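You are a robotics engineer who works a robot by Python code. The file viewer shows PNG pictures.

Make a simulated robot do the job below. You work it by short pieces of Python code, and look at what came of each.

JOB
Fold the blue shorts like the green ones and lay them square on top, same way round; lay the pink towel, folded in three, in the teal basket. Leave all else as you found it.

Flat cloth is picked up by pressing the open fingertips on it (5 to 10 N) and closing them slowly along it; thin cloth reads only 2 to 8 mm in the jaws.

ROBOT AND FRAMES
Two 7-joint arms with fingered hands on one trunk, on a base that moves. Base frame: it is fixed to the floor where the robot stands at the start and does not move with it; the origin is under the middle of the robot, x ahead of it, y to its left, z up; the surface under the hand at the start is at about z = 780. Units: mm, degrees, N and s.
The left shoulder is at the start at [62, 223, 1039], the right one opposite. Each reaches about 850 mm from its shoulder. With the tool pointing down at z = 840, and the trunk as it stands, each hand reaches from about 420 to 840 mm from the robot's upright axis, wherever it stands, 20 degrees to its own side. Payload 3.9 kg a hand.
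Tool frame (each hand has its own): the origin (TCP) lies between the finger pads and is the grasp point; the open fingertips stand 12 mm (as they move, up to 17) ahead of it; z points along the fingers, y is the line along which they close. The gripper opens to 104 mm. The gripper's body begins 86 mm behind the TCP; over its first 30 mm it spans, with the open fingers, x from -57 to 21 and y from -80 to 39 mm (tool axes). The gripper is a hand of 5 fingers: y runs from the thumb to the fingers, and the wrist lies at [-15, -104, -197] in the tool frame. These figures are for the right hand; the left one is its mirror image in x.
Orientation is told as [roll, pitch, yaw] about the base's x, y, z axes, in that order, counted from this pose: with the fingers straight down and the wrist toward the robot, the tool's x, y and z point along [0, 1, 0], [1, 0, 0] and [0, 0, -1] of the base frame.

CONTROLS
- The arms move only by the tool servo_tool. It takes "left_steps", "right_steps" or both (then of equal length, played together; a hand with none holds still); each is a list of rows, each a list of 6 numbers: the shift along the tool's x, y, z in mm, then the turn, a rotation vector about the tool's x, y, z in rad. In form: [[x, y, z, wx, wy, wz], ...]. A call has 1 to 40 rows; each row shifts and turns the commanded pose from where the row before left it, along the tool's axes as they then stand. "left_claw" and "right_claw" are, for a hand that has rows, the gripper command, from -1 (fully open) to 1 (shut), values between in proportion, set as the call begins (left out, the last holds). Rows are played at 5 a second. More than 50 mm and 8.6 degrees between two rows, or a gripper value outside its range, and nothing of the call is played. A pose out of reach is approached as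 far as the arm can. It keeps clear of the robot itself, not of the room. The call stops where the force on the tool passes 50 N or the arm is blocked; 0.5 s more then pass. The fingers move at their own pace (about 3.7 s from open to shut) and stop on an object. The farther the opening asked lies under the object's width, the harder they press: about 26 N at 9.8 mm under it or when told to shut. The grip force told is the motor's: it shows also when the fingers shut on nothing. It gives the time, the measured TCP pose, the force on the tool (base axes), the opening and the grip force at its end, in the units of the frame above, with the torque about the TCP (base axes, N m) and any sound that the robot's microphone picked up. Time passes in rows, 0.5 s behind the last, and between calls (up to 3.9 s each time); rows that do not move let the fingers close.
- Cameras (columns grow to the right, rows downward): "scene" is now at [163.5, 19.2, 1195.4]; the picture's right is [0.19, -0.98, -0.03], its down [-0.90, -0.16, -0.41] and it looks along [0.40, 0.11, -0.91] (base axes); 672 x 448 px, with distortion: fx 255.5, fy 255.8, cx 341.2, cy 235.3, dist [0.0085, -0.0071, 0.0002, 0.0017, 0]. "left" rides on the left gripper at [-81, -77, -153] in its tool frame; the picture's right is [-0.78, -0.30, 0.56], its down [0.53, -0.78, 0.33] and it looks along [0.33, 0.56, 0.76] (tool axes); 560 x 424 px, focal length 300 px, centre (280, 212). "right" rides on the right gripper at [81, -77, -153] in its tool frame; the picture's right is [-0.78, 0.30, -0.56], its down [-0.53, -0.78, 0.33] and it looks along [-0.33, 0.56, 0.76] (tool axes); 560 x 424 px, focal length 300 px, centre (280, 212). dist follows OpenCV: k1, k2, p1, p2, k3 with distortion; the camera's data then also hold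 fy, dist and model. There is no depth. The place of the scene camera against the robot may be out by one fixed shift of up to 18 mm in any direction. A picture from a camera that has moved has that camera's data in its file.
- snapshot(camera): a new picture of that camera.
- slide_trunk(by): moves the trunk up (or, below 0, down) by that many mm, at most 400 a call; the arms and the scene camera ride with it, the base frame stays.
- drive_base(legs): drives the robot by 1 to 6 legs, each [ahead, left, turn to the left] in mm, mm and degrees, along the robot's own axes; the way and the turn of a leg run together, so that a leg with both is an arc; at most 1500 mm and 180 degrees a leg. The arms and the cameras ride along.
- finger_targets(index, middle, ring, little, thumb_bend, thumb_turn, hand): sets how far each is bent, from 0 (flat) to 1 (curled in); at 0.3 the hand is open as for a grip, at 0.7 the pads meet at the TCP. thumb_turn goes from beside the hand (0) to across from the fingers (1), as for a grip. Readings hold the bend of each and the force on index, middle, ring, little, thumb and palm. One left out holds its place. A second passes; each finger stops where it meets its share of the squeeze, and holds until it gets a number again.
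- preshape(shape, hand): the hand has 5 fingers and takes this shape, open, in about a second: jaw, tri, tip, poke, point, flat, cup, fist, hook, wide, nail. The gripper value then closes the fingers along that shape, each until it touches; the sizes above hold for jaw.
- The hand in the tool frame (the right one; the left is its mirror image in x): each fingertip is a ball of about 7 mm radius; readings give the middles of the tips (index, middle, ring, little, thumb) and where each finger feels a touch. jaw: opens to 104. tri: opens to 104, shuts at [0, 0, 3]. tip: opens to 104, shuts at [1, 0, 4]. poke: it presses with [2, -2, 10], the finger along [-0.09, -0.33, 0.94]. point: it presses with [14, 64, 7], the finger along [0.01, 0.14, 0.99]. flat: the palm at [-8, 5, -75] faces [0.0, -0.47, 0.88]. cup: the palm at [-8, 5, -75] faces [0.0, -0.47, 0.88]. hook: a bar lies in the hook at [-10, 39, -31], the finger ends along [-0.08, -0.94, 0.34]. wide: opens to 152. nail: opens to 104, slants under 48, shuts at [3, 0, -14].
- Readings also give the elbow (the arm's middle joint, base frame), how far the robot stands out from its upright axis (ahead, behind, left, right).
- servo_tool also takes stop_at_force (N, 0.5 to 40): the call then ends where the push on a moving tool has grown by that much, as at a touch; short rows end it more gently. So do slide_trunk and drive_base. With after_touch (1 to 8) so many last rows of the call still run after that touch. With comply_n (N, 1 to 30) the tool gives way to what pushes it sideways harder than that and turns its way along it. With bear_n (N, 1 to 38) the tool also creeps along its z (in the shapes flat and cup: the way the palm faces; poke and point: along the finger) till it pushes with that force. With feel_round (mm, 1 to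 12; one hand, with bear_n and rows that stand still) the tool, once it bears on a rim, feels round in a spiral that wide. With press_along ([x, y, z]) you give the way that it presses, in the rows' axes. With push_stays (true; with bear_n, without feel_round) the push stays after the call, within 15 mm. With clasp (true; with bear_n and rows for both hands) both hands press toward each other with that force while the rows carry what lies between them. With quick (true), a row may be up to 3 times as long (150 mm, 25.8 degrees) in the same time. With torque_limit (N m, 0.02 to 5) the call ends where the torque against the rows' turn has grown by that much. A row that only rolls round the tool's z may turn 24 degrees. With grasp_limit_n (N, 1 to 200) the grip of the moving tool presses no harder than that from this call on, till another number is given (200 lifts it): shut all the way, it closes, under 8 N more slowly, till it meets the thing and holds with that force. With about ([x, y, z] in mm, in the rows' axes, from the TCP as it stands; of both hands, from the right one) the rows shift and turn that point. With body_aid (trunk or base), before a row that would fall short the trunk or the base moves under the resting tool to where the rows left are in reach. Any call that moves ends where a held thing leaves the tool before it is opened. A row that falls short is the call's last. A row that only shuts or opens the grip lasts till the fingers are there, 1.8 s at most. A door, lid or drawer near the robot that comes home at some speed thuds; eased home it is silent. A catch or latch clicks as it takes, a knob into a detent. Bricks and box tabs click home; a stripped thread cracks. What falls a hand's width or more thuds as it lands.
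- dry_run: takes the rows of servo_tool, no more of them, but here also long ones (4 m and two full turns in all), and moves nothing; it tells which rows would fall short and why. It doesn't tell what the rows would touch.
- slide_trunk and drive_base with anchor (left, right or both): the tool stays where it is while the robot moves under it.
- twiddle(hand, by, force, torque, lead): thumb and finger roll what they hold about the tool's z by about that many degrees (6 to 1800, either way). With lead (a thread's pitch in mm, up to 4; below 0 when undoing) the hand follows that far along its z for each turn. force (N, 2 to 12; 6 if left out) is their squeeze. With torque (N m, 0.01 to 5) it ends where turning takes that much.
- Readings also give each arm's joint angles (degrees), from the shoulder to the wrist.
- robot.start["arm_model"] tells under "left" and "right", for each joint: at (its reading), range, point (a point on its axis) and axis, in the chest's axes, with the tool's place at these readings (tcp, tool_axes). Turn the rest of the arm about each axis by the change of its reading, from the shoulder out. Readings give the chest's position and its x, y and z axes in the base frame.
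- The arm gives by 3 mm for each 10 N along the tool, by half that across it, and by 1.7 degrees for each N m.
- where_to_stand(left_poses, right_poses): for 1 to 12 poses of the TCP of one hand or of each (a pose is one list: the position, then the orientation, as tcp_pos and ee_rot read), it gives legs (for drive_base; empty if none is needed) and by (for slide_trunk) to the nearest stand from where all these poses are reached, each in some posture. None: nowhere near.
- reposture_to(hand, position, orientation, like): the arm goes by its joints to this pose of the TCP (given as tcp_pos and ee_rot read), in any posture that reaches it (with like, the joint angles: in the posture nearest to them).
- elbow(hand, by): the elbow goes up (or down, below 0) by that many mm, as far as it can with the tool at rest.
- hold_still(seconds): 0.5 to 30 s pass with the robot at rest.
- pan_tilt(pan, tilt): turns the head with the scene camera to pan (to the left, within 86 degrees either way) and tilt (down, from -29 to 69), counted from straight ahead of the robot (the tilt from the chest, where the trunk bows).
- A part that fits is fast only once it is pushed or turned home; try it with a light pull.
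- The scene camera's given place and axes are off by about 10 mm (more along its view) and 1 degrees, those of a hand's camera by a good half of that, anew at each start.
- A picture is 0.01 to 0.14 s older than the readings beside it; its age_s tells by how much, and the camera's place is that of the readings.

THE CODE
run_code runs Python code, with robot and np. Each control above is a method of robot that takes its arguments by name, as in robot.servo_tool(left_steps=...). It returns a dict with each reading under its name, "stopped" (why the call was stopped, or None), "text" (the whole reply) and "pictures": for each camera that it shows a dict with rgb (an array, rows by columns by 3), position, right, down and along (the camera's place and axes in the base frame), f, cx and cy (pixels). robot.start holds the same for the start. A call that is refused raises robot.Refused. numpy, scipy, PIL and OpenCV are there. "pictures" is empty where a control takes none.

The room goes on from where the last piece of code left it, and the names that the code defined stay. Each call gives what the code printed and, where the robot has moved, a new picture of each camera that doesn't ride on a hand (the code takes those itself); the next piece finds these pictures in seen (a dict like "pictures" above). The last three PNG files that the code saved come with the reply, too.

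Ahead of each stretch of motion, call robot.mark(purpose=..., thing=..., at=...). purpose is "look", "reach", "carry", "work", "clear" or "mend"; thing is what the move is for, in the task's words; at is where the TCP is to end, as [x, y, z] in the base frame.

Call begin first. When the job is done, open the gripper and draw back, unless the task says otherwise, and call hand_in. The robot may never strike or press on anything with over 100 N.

Request:
begin()

```text
The code runs in /workdir/runs/start0.
time: 0.0
left_tcp_pos: [501.2, 374.1, 937.1]
left_ee_rot: [-0.1, 0.1, 0.0]
left_force: [0.0, 0.0, 0.0]
left_torque: [0.0, 0.0, 0.0]
left_finger_gap: 103.7
left_grasp_force: 0.1
left_shape: jaw
left_bend: [0.3, 0.3, 0.3, 0.3, 0.3, 0.97]
left_finger forces: [0.1, 0.0, 0.0, 0.0, 0.0, 0.0]
left_fingertips: [[-6.4, 58.5, 2.6], [10.8, 58.8, 3.9], [28.2, 60.3, 0.1], [43.1, 57.2, -18.7], [0.6, -58.8, 1.4]]
left_joint angles: [58.5, 62.4, -16.1, 112.5, 63.6, -96.9, 27.5]
left_elbow: [191.0, 511.0, 948.0]
right_tcp_pos: [432.8, -57.9, 931.6]
right_ee_rot: [0.0, 0.1, 0.0]
right_force: [0.0, 0.0, 0.0]
right_torque: [0.0, 0.0, 0.0]
right_finger_gap: 103.7
right_grasp_force: 0.0
right_shape: jaw
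right_bend: [0.3, 0.3, 0.3, 0.3, 0.3, 0.97]
right_finger forces: [0.0, 0.0, 0.1, 0.0, 0.0, 0.0]
right_fingertips: [[5.9, 58.1, 3.1], [-11.0, 59.1, 3.6], [-28.5, 59.2, 0.2], [-42.9, 56.3, -19.6], [-0.1, -58.2, 2.0]]
right_joint angles: [113.2, 31.2, -83.5, 127.2, -110.5, 97.2, -86.4]
right_elbow: [345.1, -376.0, 1105.0]
trunk travel left (down, up): [-165.0, 227.0]
robot x, y, heading: [-0.7, 1.5, -0.2]
stands out: [580.0, 430.0, 590.0, 440.0]
chest position: [24.7, 1.3, 1045.6]
chest axes: [[0.9829, -0.0003, -0.1841], [0.0001, 1.0, -0.0013], [0.1841, 0.0012, 0.9829]]
head pan, tilt: [11.3, 55.4]
at 0 s; pictures: scene
```

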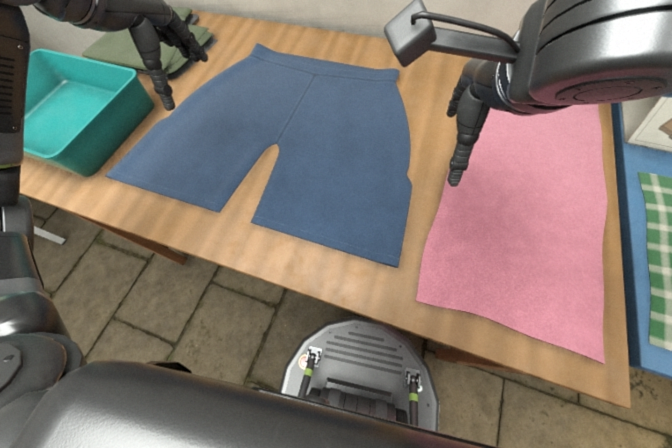

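```python
import numpy as np, cv2, json
from PIL import Image
print(robot.start.keys())
for k,v in robot.start.items():
    if k not in ('pictures','text'): print(k, v)
P={}
for c in ['scene','left','right']:
    r=robot.snapshot(camera=c)
    p=r['pictures'][c]
    P[c]=p
    print(c,{k:v for k,v in p.items() if k!='rgb'})
    im=Image.fromarray(p['rgb']); im=im.resize((im.width*2,im.height*2),Image.LANCZOS); im.save(f'{c}0.png')
```

```text
dict_keys(['stopped', 'text', 'time', 'left_tcp_pos', 'left_ee_rot', 'left_force', 'left_torque', 'left_finger_gap', 'left_grasp_force', 'left_shape', 'left_bend', 'left_finger forces', 'left_fingertips', 'left_joint angles', 'left_elbow', 'right_tcp_pos', 'right_ee_rot', 'right_force', 'right_torque', 'right_finger_gap', 'right_grasp_force', 'right_shape', 'right_bend', 'right_finger forces', 'right_fingertips', 'right_joint angles', 'right_elbow', 'trunk travel left (down, up)', 'robot x, y, heading', 'stands out', 'chest position', 'chest axes', 'head pan, tilt', 'pictures', 'arm_model'])
stopped None
time 0.0
left_tcp_pos [501.2, 374.1, 937.1]
left_ee_rot [-0.1, 0.1, 0.0]
left_force [0.0, 0.0, 0.0]
left_torque [0.0, 0.0, 0.0]
left_finger_gap 103.7
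left_grasp_force 0.1
left_shape jaw
left_bend [0.3, 0.3, 0.3, 0.3, 0.3, 0.97]
left_finger forces [0.1, 0.0, 0.0, 0.0, 0.0, 0.0]
left_fingertips [[-6.4, 58.5, 2.6], [10.8, 58.8, 3.9], [28.2, 60.3, 0.1], [43.1, 57.2, -18.7], [0.6, -58.8, 1.4]]
left_joint angles [58.5, 62.4, -16.1, 112.5, 63.6, -96.9, 27.5]
left_elbow [191.0, 511.0, 948.0]
right_tcp_pos [432.8, -57.9, 931.6]
right_ee_rot [0.0, 0.1, 0.0]
right_force [0.0, 0.0, 0.0]
right_torque [0.0, 0.0, 0.0]
right_finger_gap 103.7
right_grasp_force 0.0
right_shape jaw
right_bend [0.3, 0.3, 0.3, 0.3, 0.3, 0.97]
right_finger forces [0.0, 0.0, 0.1, 0.0, 0.0, 0.0]
right_fingertips [[5.9, 58.1, 3.1], [-11.0, 59.1, 3.6], [-28.5, 59.2, 0.2], [-42.9, 56.3, -19.6], [-0.1, -58.2, 2.0]]
right_joint angles [113.2, 31.2, -83.5, 127.2, -110.5, 97.2, -86.4]
right_elbow [345.1, -376.0, 1105.0]
trunk travel left (down, up) [-165.0, 227.0]
robot x, y, heading [-0.7, 1.5, -0.2]
stands out [580.0, 430.0, 590.0, 440.0]
chest position [24.7, 1.3, 1045.6]
chest axes [[0.9829, -0.0003, -0.1841], [0.0001, 1.0, -0.0013], [0.1841, 0.0012, 0.9829]]
head pan, tilt [11.3, 55.4]
arm_model {'left': {'at': [58.5, 62.42, -16.07, 112.47, 63.57, -96.9, 27.46], 'range': [[-66.0, 170.0], [-23.0, 147.0], [-147.0, 147.0], [2.0, 144.0], [-164.0, 164.0], [-115.0, 115.0], [-172.0, 172.0]], 'point': [[38.0, 152.2, 0.6], [38.0, 221.7, 0.7], [76.8, 308.9, -22.9], [181.6, 509.7, -64.2], [243.2, 480.8, 7.5], [347.1, 386.6, 157.9], [387.8, 386.6, 120.8]], 'axis': [[0.0002, -1.0, -0.0012], [0.521, -0.0009, 0.8535], [-0.3949, -0.8868, 0.2401], [0.5828, -0.4439, -0.6806], [-0.5053, 0.458, -0.7314], [-0.3104, -0.8873, -0.3412], [-0.7387, -0.0008, 0.6741]], 'slides': [False, False, False, False, False, False, False], 'tcp': [486.2, 371.8, -16.8], 'tool_axes': [[-0.0005, 1.0,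 0.0007], [0.9829, 0.0004, 0.1843], [0.1843, 0.0007, -0.9829]]}, 'right': {'at': [113.21, 31.19, -83.53, 127.18, -110.45, 97.19, -86.45], 'range': [[-66.0, 170.0], [-23.0, 147.0], [-147.0, 147.0], [2.0, 144.0], [-164.0, 164.0], [-115.0, 115.0], [-172.0, 172.0]], 'point': [[38.1, -154.8, 0.2], [38.1, -224.4, 0.1], [115.4, -275.3, 33.3], [304.1, -377.1, 117.0], [308.8, -279.3, 130.1], [281.3, -75.7, 138.6], [321.9, -75.6, 101.5]], 'axis': [[0.0002, -1.0, -0.0012], [0.3957, 0.0012, -0.9184], [0.7858, -0.5181, 0.3379], [-0.4468, -0.0976, 0.8893], [-0.134, 0.9901, 0.0414], [-0.6727, -0.0602, -0.7375], [0.7387, 0.0017, -0.674]], 'slides': [False, False, False, False, False, False, False], 'tcp': [420.3, -60.2, -36.0], 'tool_axes': [[-0.0001, 1.0, 0.0025], [0.9829, -0.0004, 0.1844], [0.1844, 0.0025, -0.9829]]}}
scene {'position': array([ 163.5,   19.2, 1195.4]), 'right': array([ 0.1927, -0.9806, -0.0349]), 'down': array([-0.8978, -0.1619, -0.4096]), 'along': array([ 0.396 ,  0.1102, -0.9116]), 'f': 255.5, 'cx': 341.2, 'cy': 235.3, 'fy': 255.8, 'dist': array([ 0.0085, -0.0071,  0.0002,  0.0017,  0.    ]), 'model': 'radial', 'age_s': 0.109}
left {'position': array([ 424.7,  293.3, 1089.7]), 'right': array([-0.296 , -0.7766, -0.5561]), 'down': array([-0.7773,  0.5342, -0.3323]), 'along': array([ 0.5552,  0.3339, -0.7618]), 'f': 300.1, 'cx': 280.0, 'cy': 212.0, 'age_s': 0.114}
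right {'position': array([ 356.1,   24.1, 1085. ]), 'right': array([ 0.2963, -0.7766,  0.5559]), 'down': array([-0.7771, -0.5344, -0.3324]), 'along': array([ 0.5552, -0.3335, -0.7619]), 'f': 300.1, 'cx': 280.0, 'cy': 212.0, 'age_s': 0.117}
at 0 s; pictures: scene0.png, left0.png, right0.png
```

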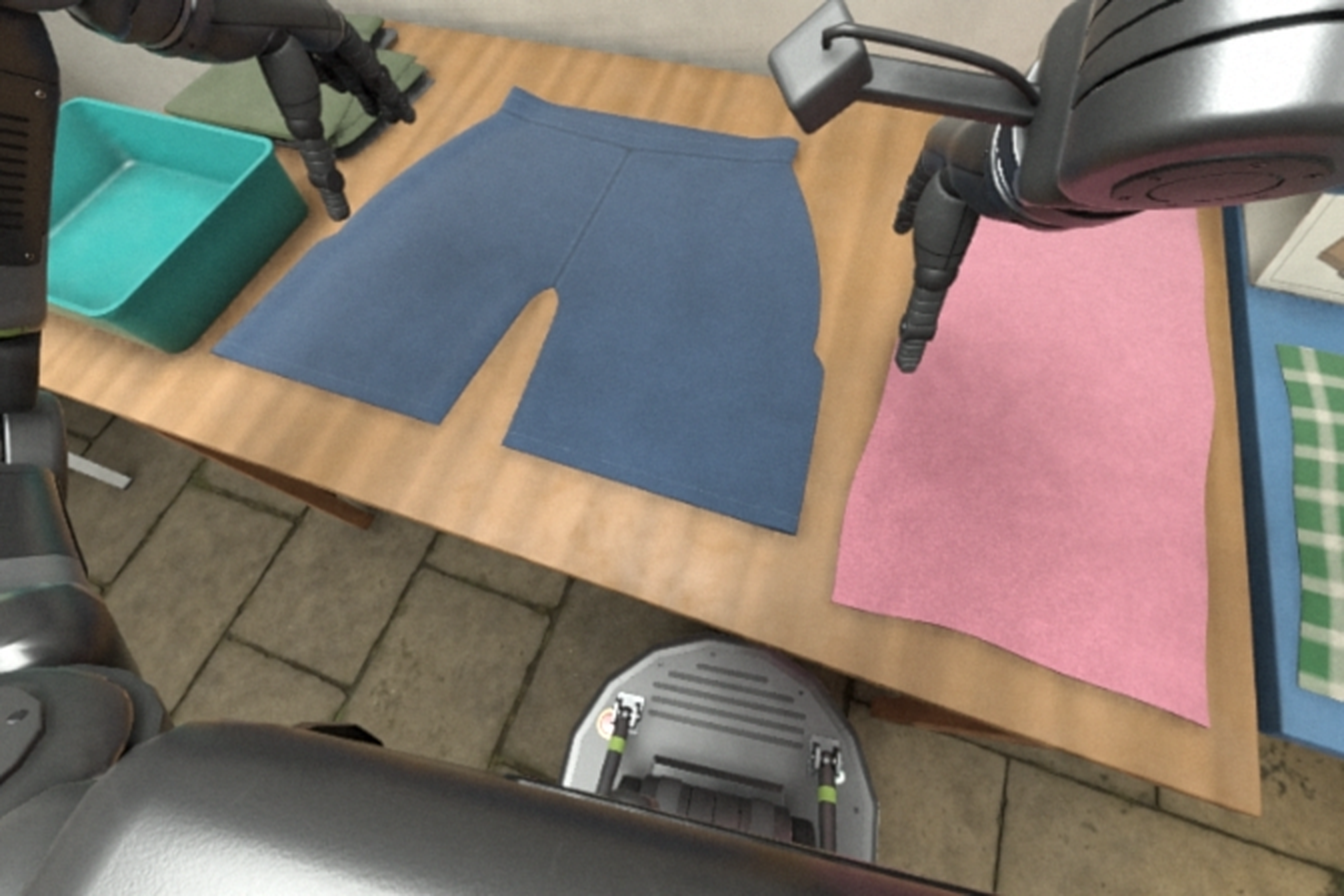

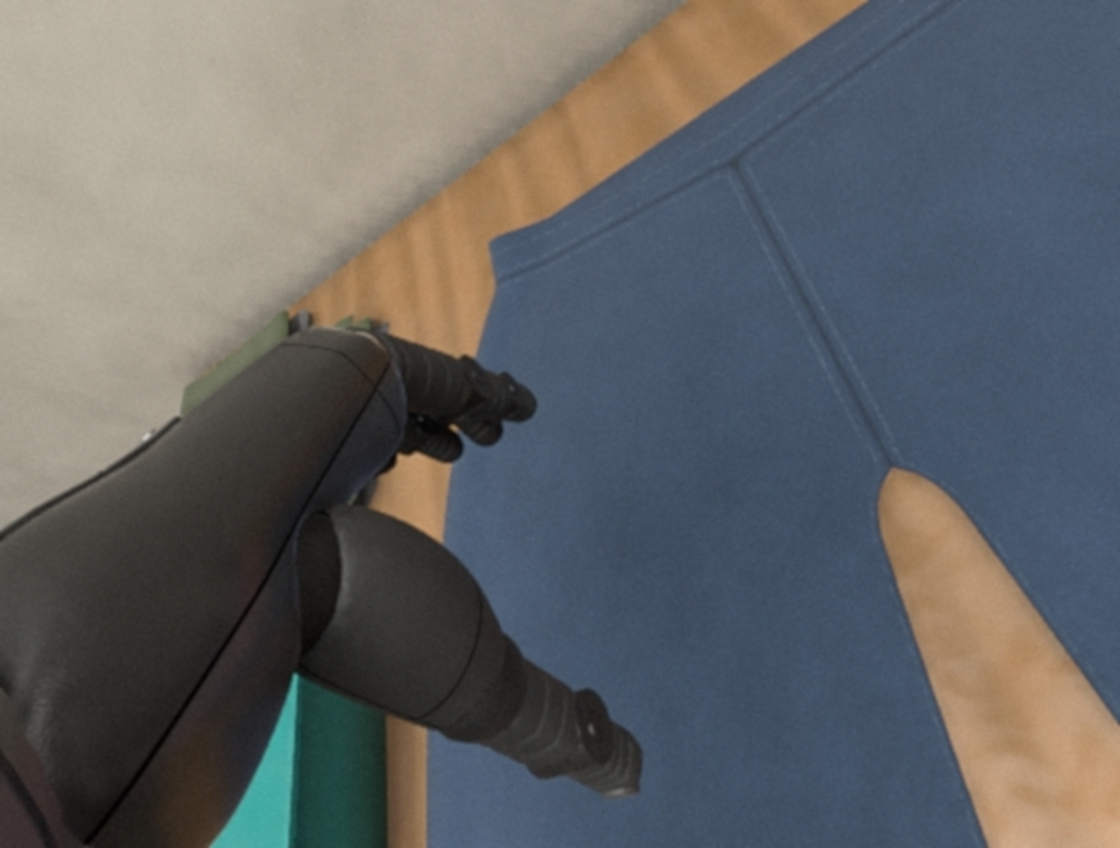

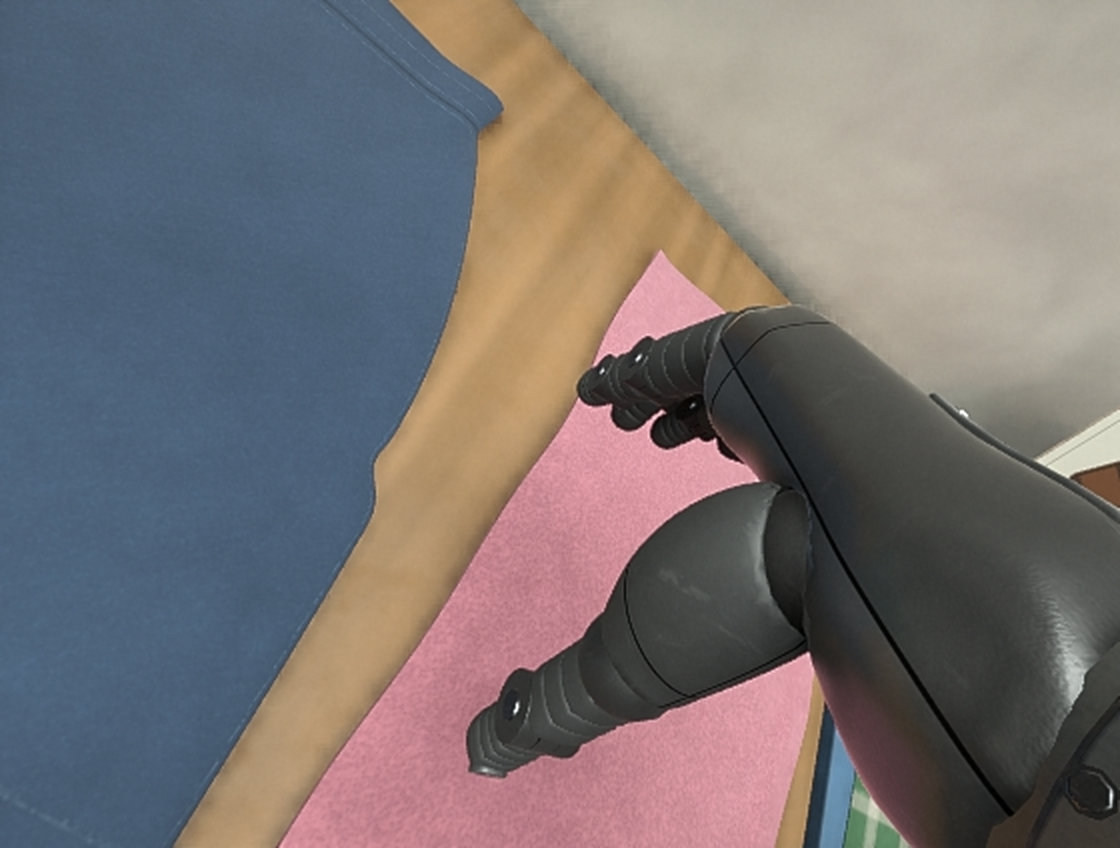

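```python
from scipy.spatial.transform import Rotation as Rot
def cam_R(p): return np.array([p['right'],p['down'],p['along']],float)
def project(p,X):
    X=np.asarray(X,float); c=(X-np.array(p['position']))@cam_R(p).T
    z=c[...,2]; x=c[...,0]/z; y=c[...,1]/z
    if 'dist' in p and p['dist'] is not None:
        k1,k2,p1,p2,k3=p['dist']; r2=x*x+y*y
        rad=1+k1*r2+k2*r2*r2+k3*r2**3
        x,y=x*rad+2*p1*x*y+p2*(r2+2*x*x), y*rad+p1*(r2+2*y*y)+2*p2*x*y
    u=p['f']*x+p['cx']; v=p.get('fy',p['f'])*y+p['cy']
    u=np.where(z>1,u,-1e4); v=np.where(z>1,v,-1e4)
    return np.stack([u,v],-1)
def ray(p,u,v):
    K=np.array([[p['f'],0,p['cx']],[0,p.get('fy',p['f']),p['cy']],[0,0,1]])
    d=np.array(p['dist'],float) if 'dist' in p and p['dist'] is not None else np.zeros(5)
    xy=cv2.undistortPoints(np.array([[[u,v]]],float),K,d)[0,0]
    r=np.array([xy[0],xy[1],1])@cam_R(p); return r/np.linalg.norm(r)
def bp(p,u,v,z=780):
    r=ray(p,u,v); o=np.array(p['position']); t=(z-o[2])/r[2]; return o+t*r
def tri(obs):
    A=np.zeros((3,3)); b=np.zeros(3)
    for p,u,v in obs:
        r=ray(p,u,v); M=np.eye(3)-np.outer(r,r); A+=M; b+=M@np.array(p['position'])
    X=np.linalg.solve(A,b); return X,[np.round(project(p,X)-[u,v],1) for p,u,v in obs]
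def ortho(p,xr=(100,900),yr=(-500,900),z=780,s=1.0,grid=50,fn=None):
    xs=np.arange(xr[1],xr[0],-1/s); ys=np.arange(yr[1],yr[0],-1/s)
    Y,X=np.meshgrid(ys,xs); W=np.stack([X,Y,np.full_like(X,z)],-1)
    uv=project(p,W).astype(np.float32)
    im=cv2.remap(np.ascontiguousarray(p['rgb']),uv[...,0],uv[...,1],cv2.INTER_CUBIC)
    if grid:
        ov=im.copy()
        for x in range(int(np.ceil(xr[0]/grid)*grid),int(xr[1])+1,grid):
            r=int(round((xr[1]-x)*s)); cv2.line(ov,(0,r),(im.shape[1],r),(255,255,255),1)
        for y in range(int(np.ceil(yr[0]/grid)*grid),int(yr[1])+1,grid):
            c=int(round((yr[1]-y)*s)); cv2.line(ov,(c,0),(c,im.shape[0]),(255,255,255),1)
        im=cv2.addWeighted(ov,0.25,im,0.75,0)
        for x in range(int(np.ceil(xr[0]/grid)*grid),int(xr[1])+1,grid):
            r=int(round((xr[1]-x)*s)); cv2.putText(im,str(x),(2,r+4),cv2.FONT_HERSHEY_SIMPLEX,0.4,(255,255,0),1,cv2.LINE_AA)
        for y in range(int(np.ceil(yr[0]/grid)*grid),int(yr[1])+1,grid):
            c=int(round((yr[1]-y)*s)); cv2.putText(im,str(y),(c-12,12),cv2.FONT_HERSHEY_SIMPLEX,0.4,(255,255,0),1,cv2.LINE_AA)
    if fn: Image.fromarray(im).save(fn)
    return im
def save(p,fn,k=2,box=None):
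    im=Image.fromarray(p['rgb'])
    if box: im=im.crop(box)
    im.resize((int(im.width*k),int(im.height*k)),Image.LANCZOS).save(fn)
ortho(P['scene'],fn='o_scene.png')
print(tri([(P['scene'],554/2,289/2),(P['left'],893/2,467/2)]))
print(tri([(P['scene'],515/2,87/2),(P['left'],490/2,241/2)]))
print(tri([(P['scene'],797/2,140/2),(P['right'],502/2,100/2)]))
print(tri([(P['scene'],630/2,150/2),(P['left'],735/2,163/2)]))
ortho(P['left'],fn='o_left.png');ortho(P['right'],fn='o_right.png')
```

```text
(array([537.17296055, 266.32572594, 756.5238498 ]), [array([-4.6,  3.8]), array([  2.4, -12.8])])
(array([935.22764246, 450.06641023, 731.24238854]), [array([-0.9,  3. ]), array([-1.2, -4.1])])
(array([ 392.62216549,   21.83352801, 1054.08527   ]), [array([-2.9, -7.7]), array([-2. , 48.3])])
(array([790.49958453, 233.87871332, 748.83836994]), [array([-1.6,  3.8]), array([-1.2, -6.9])])
at 0 s; pictures: o_scene.png, o_left.png, o_right.png
```

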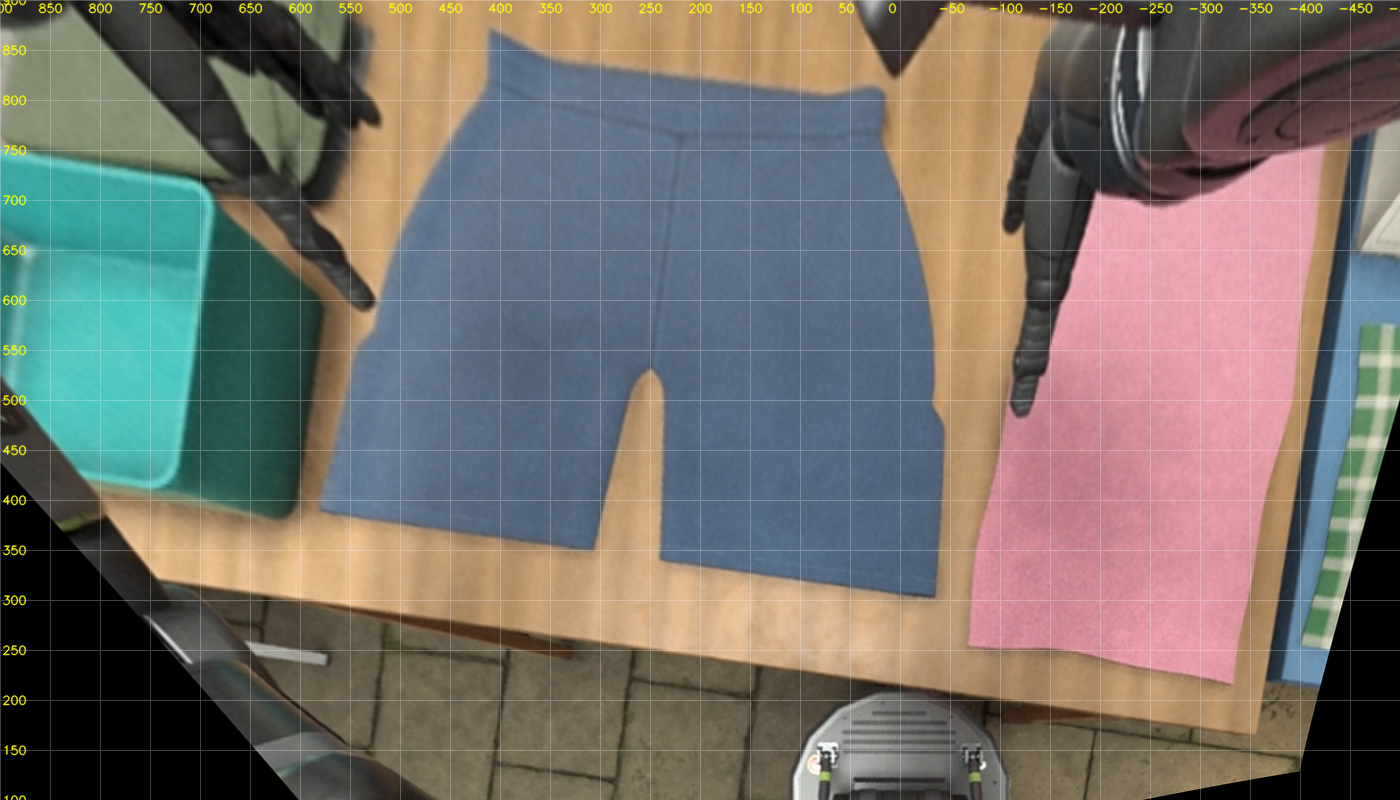

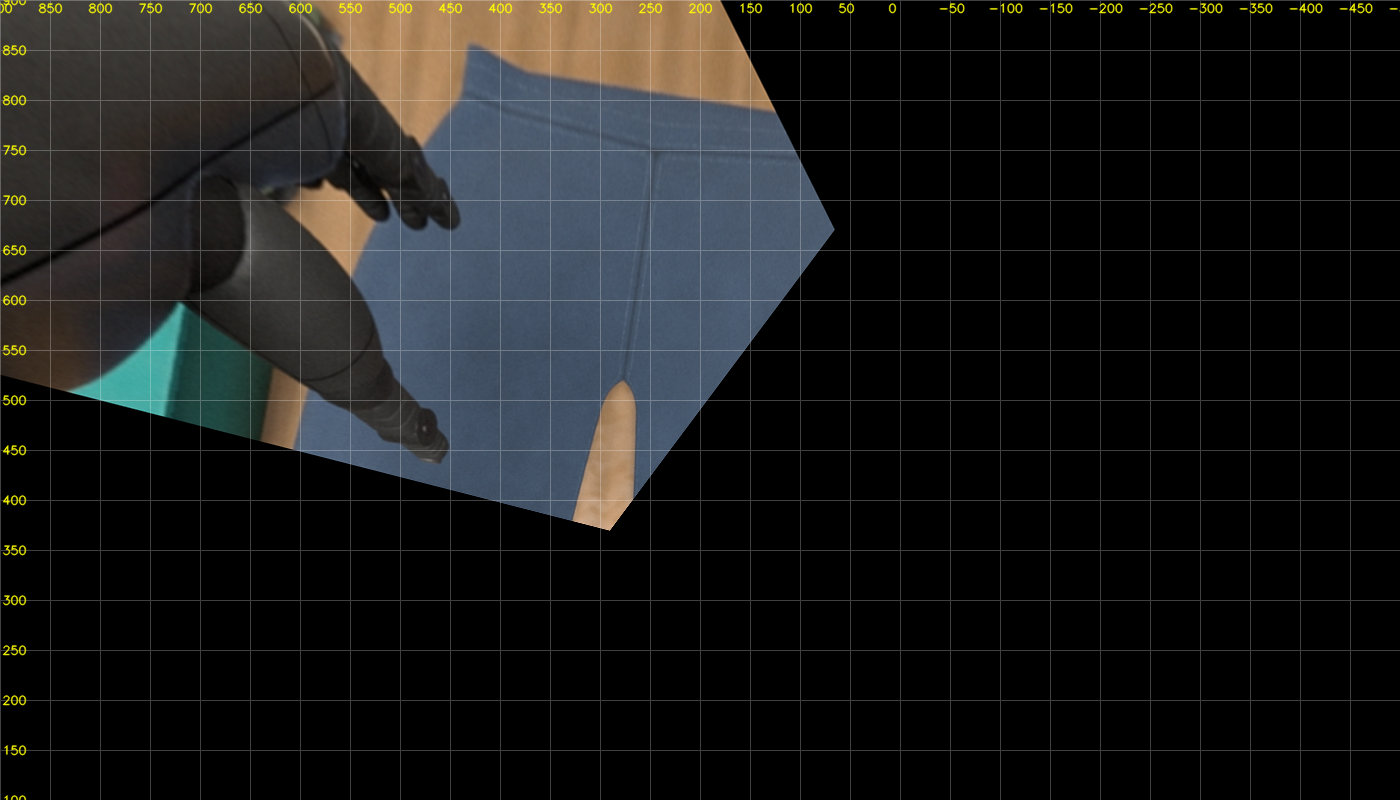

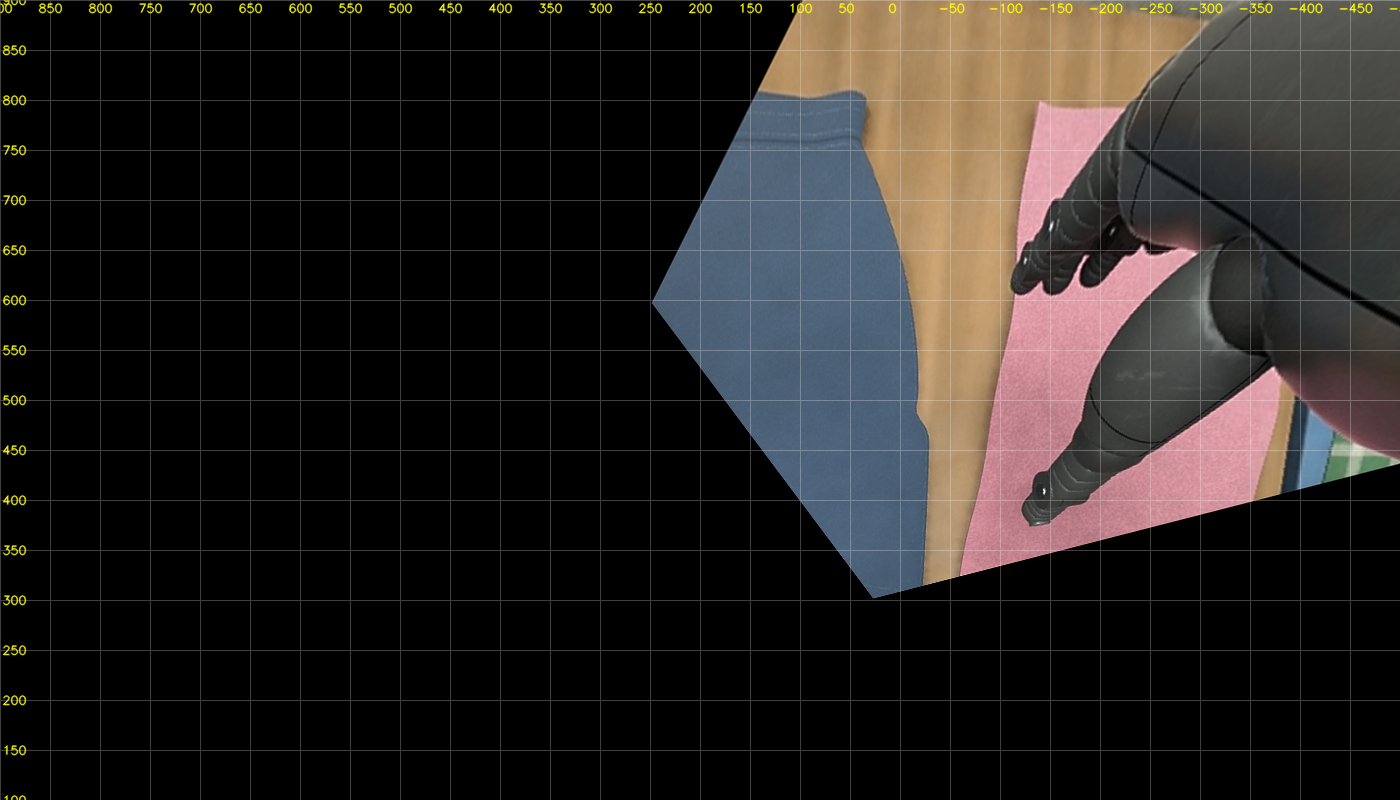

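```python
save(P['scene'],'z.png',k=7,box=(60,0,240,110))
# fingertip check for camera offset
def Rtool(rpy):
    R0=np.array([[0,1,0],[1,0,0],[0,0,-1]],float).T
    return Rot.from_euler('xyz',rpy,degrees=True).as_matrix()@R0
S=robot.start
im=cv2.resize(P['scene']['rgb'],None,fx=2,fy=2,interpolation=cv2.INTER_CUBIC)
for h in ['left','right']:
    R=Rtool(S[h+'_ee_rot']); t=np.array(S[h+'_tcp_pos'])
    for f in S[h+'_fingertips']:
        X=t+R@np.array(f); uv=project(P['scene'],X); print(h,X.round(1),uv.round(1))
        cv2.circle(im,(int(uv[0]*2+.5),int(uv[1]*2+.5)),3,(255,0,0),-1)
Image.fromarray(im).save('tips.png')
```

```text
left [559.7 367.7 934.4] [190.4  55.2]
left [560.  384.9 933.1] [181.8  55.1]
left [561.5 402.3 936.8] [171.7  51.4]
left [558.4 417.2 955.6] [155.5  39.9]
left [442.4 374.7 935.8] [152.6 101.9]
right [490.9 -52.  928.4] [441.2 113.7]
right [491.9 -68.9 927.9] [453.3 114.8]
right [492.  -86.4 931.3] [467.1 114. ]
right [ 489.1 -100.8  951.1] [484.7 104.1]
right [374.6 -58.  929.7] [442.7 180.2]
at 0 s; pictures: z.png, tips.png
```

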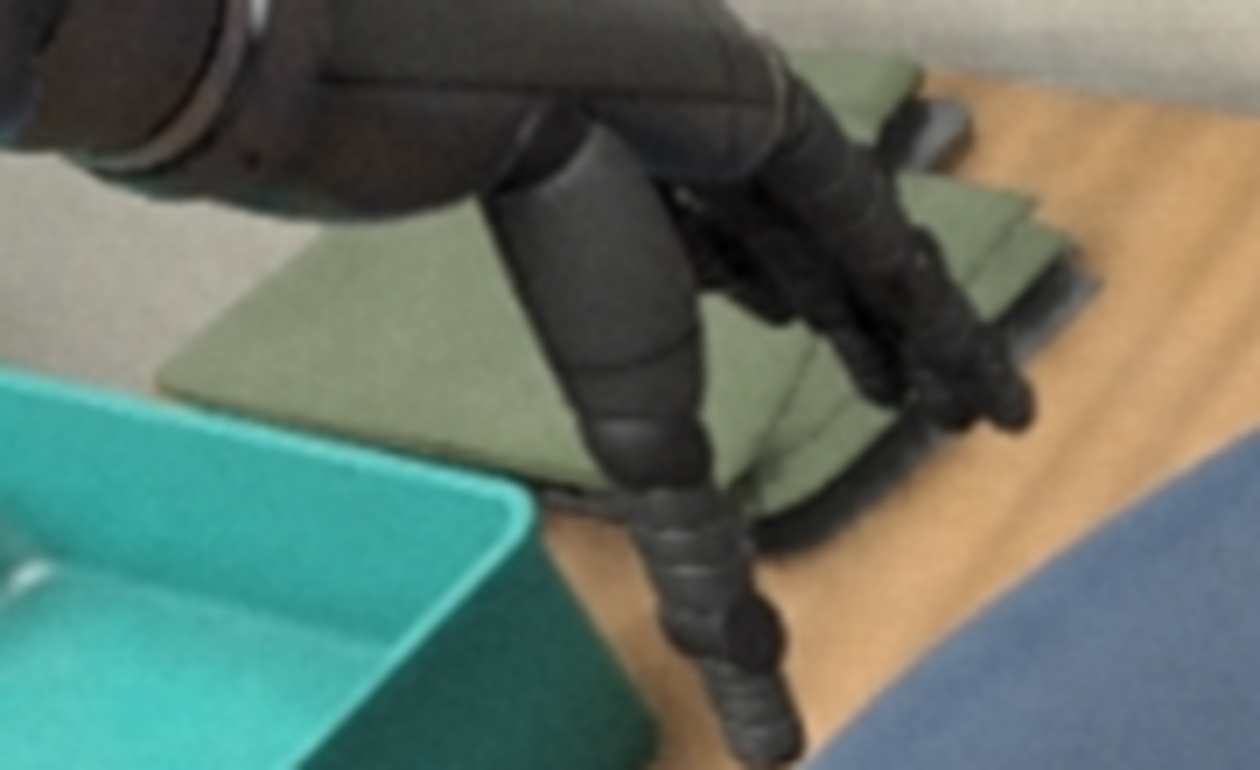

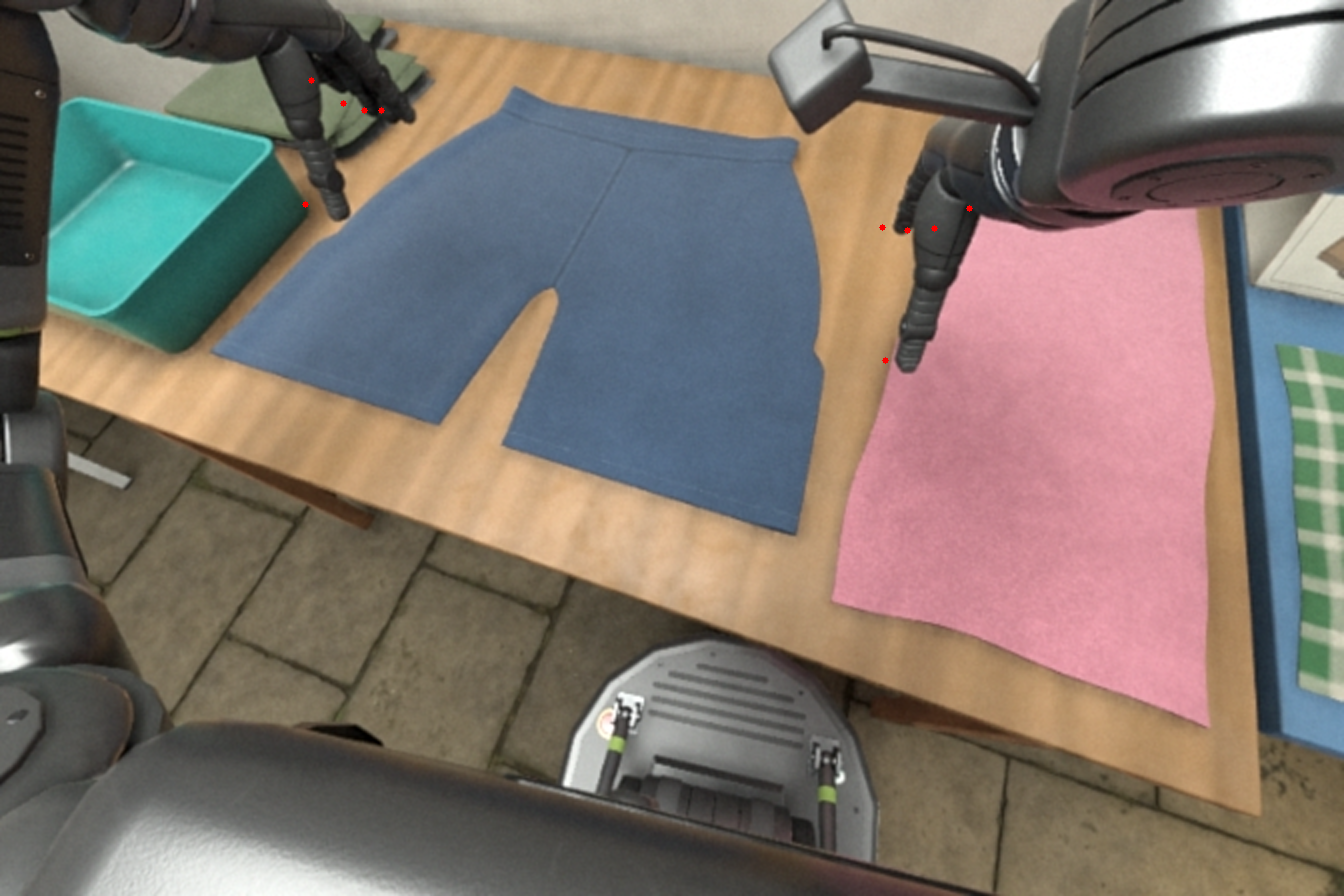

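```python
robot.mark(purpose="look",thing="green shorts",at=[501,374,937])
r=robot.pan_tilt(pan=50,tilt=32)
print(r['text'])
p=robot.snapshot(camera='scene')['pictures']['scene']; P['s1']=p
print({k:v for k,v in p.items() if k!='rgb'})
save(p,'s1.png',2)
uv=project(p,[830,740,800]); print(uv)
u,v=int(uv[0]),int(uv[1])
save(p,'z.png',7,(u-90,v-60,u+90,v+60))
```

```text
time: 1.4
left_tcp_pos: [501.4, 373.8, 936.6]
left_ee_rot: [-0.2, 0.1, 0.0]
left_force: [0.1, -0.2, 0.1]
left_torque: [0.02, 0.03, 0.01]
left_finger_gap: 103.7
left_grasp_force: 0.0
left_shape: jaw
left_bend: [0.3, 0.3, 0.3, 0.3, 0.3, 0.97]
left_finger forces: [0.1, 0.0, 0.0, 0.1, 0.1, 0.1]
left_fingertips: [[-6.4, 58.5, 2.6], [10.8, 58.8, 3.9], [28.2, 60.3, 0.1], [43.1, 57.2, -18.7], [0.6, -58.8, 1.4]]
left_joint angles: [58.5, 62.4, -16.1, 112.4, 63.6, -96.9, 27.5]
left_elbow: [192.0, 511.0, 948.0]
right_tcp_pos: [433.0, -58.2, 931.6]
right_ee_rot: [-0.1, 0.1, 0.0]
right_force: [0.1, 0.0, -0.2]
right_torque: [0.01, 0.0, 0.0]
right_finger_gap: 103.7
right_grasp_force: 0.1
right_shape: jaw
right_bend: [0.3, 0.3, 0.3, 0.3, 0.3, 0.97]
right_finger forces: [0.1, 0.0, 0.0, 0.0, 0.0, 0.1]
right_fingertips: [[5.9, 58.1, 3.1], [-11.0, 59.1, 3.6], [-28.5, 59.2, 0.2], [-42.9, 56.3, -19.6], [-0.1, -58.2, 2.0]]
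right_joint angles: [113.2, 31.2, -83.5, 127.1, -110.4, 97.2, -86.6]
right_elbow: [345.1, -376.0, 1105.0]
trunk travel left (down, up): [-165.0, 227.0]
robot x, y, heading: [-0.7, 1.5, -0.2]
stands out: [580.0, 430.0, 590.0, 440.0]
chest position: [24.7, 1.3, 1045.5]
chest axes: [[0.9829, -0.0003, -0.1841], [0.0001, 1.0, -0.0013], [0.1841, 0.0012, 0.9829]]
head pan, tilt: [49.9, 31.9]
{'position': array([ 158.7,   91.6, 1240.2]), 'right': array([ 0.7523, -0.6437, -0.1401]), 'down': array([-0.4908, -0.4058, -0.771 ]), 'along': array([ 0.4395,  0.6488, -0.6212]), 'f': 255.5, 'cx': 341.2, 'cy': 235.3, 'fy': 255.8, 'dist': array([ 0.0085, -0.0071,  0.0002,  0.0017,  0.    ]), 'model': 'radial', 'age_s': 0.127}
[379.84890702 169.75429889]
at 1 s; pictures: scene, s1.png, z.png
```

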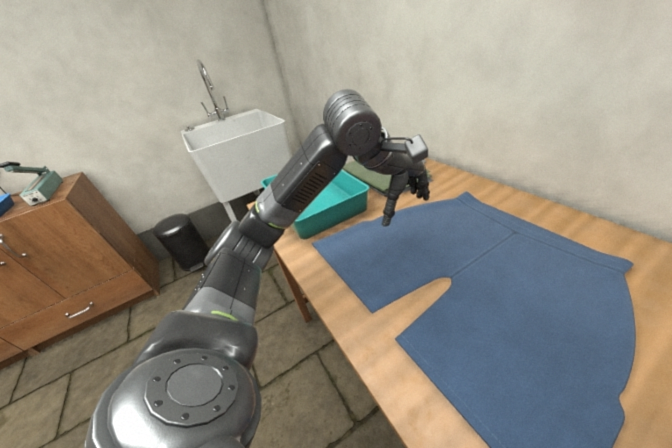

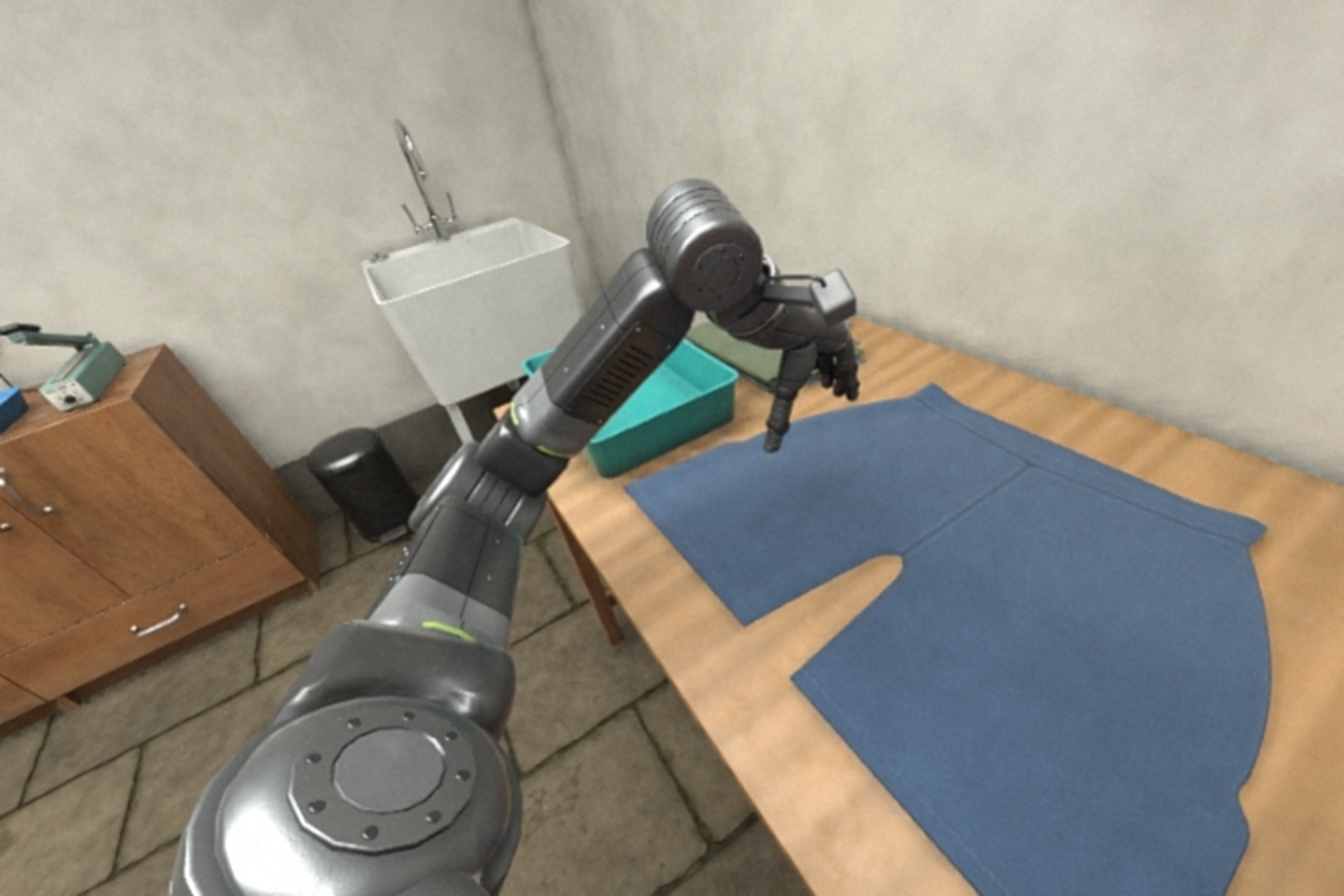

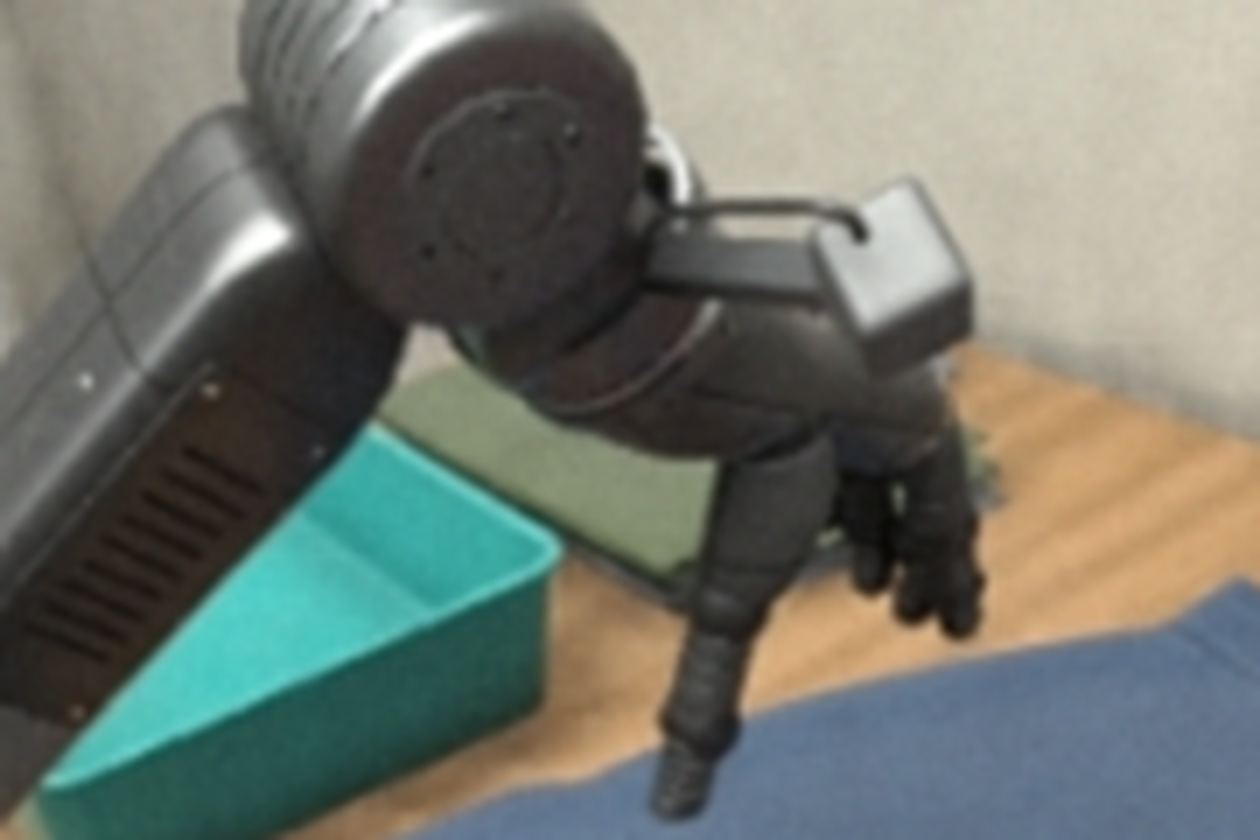

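```python
ST={}
def upd(r):
    for k,v in r.items():
        if k not in('pictures','text'): ST[k]=v
    return r
upd(r)
R0=np.array([[0,1,0],[1,0,0],[0,0,-1]],float).T
def rpy_of(R): return Rot.from_matrix(R@R0.T).as_euler('xyz',degrees=True)
def pose(h): return np.array(ST[h+'_tcp_pos'],float),Rtool(ST[h+'_ee_rot'])
def rows_from(start,poses):
    p,R=start; rows=[]
    for q,Q in poses:
        rows.append([*map(float,R.T@(np.array(q)-p)),*map(float,Rot.from_matrix(R.T@Q).as_rotvec())]); p,R=np.array(q,float),Q
    return rows
def interp(a,b,n,ease=False):
    (p,R),(q,Q)=a,b; w=Rot.from_matrix(R.T@Q).as_rotvec(); out=[]
    for i in range(1,n+1):
        t=i/n
        if ease: t=0.5*t+0.5*(0.5-0.5*np.cos(np.pi*t))
        out.append((p+(np.array(q)-p)*t,R@Rot.from_rotvec(w*t).as_matrix()))
    return out
def nsteps(a,b,mm=35,deg=6):
    return int(max(1,np.ceil(np.linalg.norm(np.array(b[0])-a[0])/mm),np.ceil(np.degrees(Rot.from_matrix(a[1].T@b[1]).magnitude())/deg)))
def handcam(h,p,R):
    c=P[h]; p0=np.array(S[h+'_tcp_pos']); Rs=Rtool(S[h+'_ee_rot']); M=R@Rs.T
    return dict(position=p+M@(np.array(c['position'])-p0),right=M@c['right'],down=M@c['down'],along=M@c['along'],f=c['f'],cx=c['cx'],cy=c['cy'])
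def brief(r,hs=('left','right')):
    print('t',r.get('time'),'stopped:',r.get('stopped'),'base',r.get('robot x, y, heading'),'chest',r.get('chest position'))
    for h in hs:
        print(h,r[h+'_tcp_pos'],r[h+'_ee_rot'],'F',r[h+'_force'],'gap',r[h+'_finger_gap'],'grip',r[h+'_grasp_force'],'ff',r[h+'_finger forces'],'q',r[h+'_joint angles'],'elb',r[h+'_elbow'])
    known=('time','left_','right_','trunk','robot x','stands','chest','head')
    for l in r['text'].split('\n'):
        if not l.startswith(known): print('>>',l)
G=np.array([bp(P['scene'],60+u/7,v/7,z)+[0,18,0] for u,v,z in [(160,380,815),(750,540,790),(1095,285,790),(960,105,790),(450,60,815)]]); print(G.round())
im=P['left']['rgb'].copy()
for tp,rp,col in [((620,640,960),(0,0,38),(255,0,0)),((600,700,980),(0,0,30),(255,255,0)),((640,640,990),(0,0,45),(0,255,0))]:
    c=handcam('left',np.array(tp,float),Rtool(rp)); uv=project(c,G)
    cv2.polylines(im,[uv.astype(np.int32)],True,col,1)
    a=pose('left'); b=(np.array(tp,float),Rtool(rp))
    print(robot.dry_run(left_steps=rows_from(a,interp(a,b,nsteps(a,b))))['text'])
Image.fromarray(im).save('z.png')
```

```text
[[711. 837. 815.]
 [687. 600. 790.]
 [848. 533. 790.]
 [962. 643. 790.]
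 [925. 845. 815.]]
every row is in reach
left fingertips at the last pose, as now bent (base frame): [[668.0, 670.0, 960.0], [658.0, 684.0, 959.0], [649.0, 698.0, 963.0], [637.0, 708.0, 982.0], [572.0, 603.0, 961.0]]
left hand would fall short: row 10 (row 10: the arm is stretched; short by 3.0 mm and 0.0 degrees; no clear posture reaches the last pose from here; it does with the base 100.0 mm ahead and 0.0 to the left; it does with the tool turned by [8.0, -13.0, 0.0] degrees about the base axes; with body_aid the robot looks for a place from which the rows are in reach)
left fingertips at the last pose, as now bent (base frame): [[652.0, 723.0, 980.0], [644.0, 738.0, 979.0], [637.0, 753.0, 983.0], [626.0, 765.0, 1003.0], [548.0, 670.0, 981.0]]
every row is in reach
left fingertips at the last pose, as now bent (base frame): [[684.0, 676.0, 990.0], [673.0, 689.0, 989.0], [661.0, 702.0, 993.0], [649.0, 710.0, 1012.0], [597.0, 598.0, 991.0]]
at 1 s; pictures: scene, z.png
```

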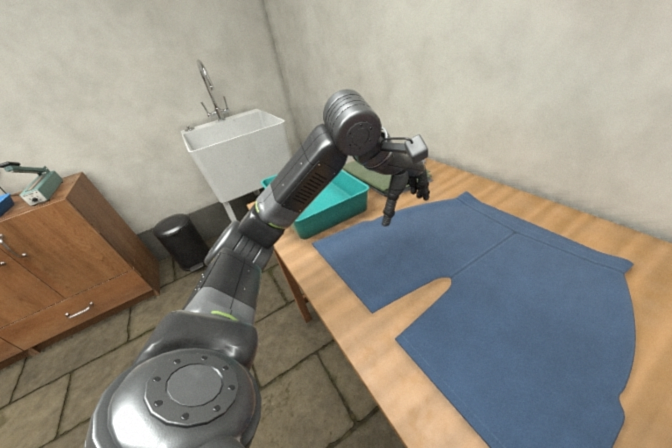

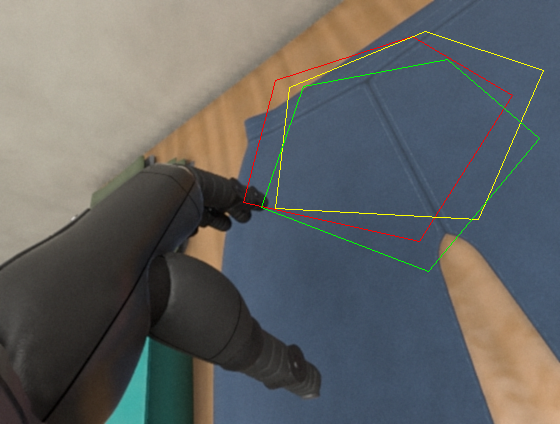

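```python
a=pose('left'); b=(np.array([635,635,990.]),Rtool((0,0,45)))
robot.mark(purpose="look",thing="green shorts",at=b[0].tolist())
r=upd(robot.servo_tool(left_steps=rows_from(a,interp(a,b,11,True))))
brief(r); print(r['pictures'].keys())
p=robot.snapshot(camera='left')['pictures']['left']; P['l2']=p
save(p,'l2.png',2.5)
P['s2']=robot.snapshot(camera='scene')['pictures']['scene']
ortho(p,xr=(600,1100),yr=(450,1000),z=805,s=2,fn='o.png')
```

```text
t 4.1 stopped: None base [-0.7, 1.5, -0.2] chest [25.6, 1.4, 1045.5]
left [634.9, 634.7, 991.1] [0.3, -0.1, 44.9] F [-0.2, 0.1, 0.2] gap 103.7 grip 0.0 ff [0.0, 0.0, 0.1, 0.0, 0.0, 0.1] q [101.8, 44.0, -32.8, 33.0, 24.7, -83.2, 17.5] elb [305.0, 443.0, 1061.0]
right [433.1, -58.4, 931.5] [-0.1, 0.1, 0.0] F [-0.3, -0.2, -0.3] gap 103.7 grip 0.1 ff [0.0, 0.0, 0.0, 0.0, 0.1, 0.0] q [113.3, 31.3, -83.5, 127.3, -110.4, 97.3, -86.4] elb [345.1, -376.0, 1105.0]
>> left joints allow a turn about the tool's z of: [30.0, -20.0]
dict_keys([])
at 4 s; pictures: scene, l2.png, o.png
```

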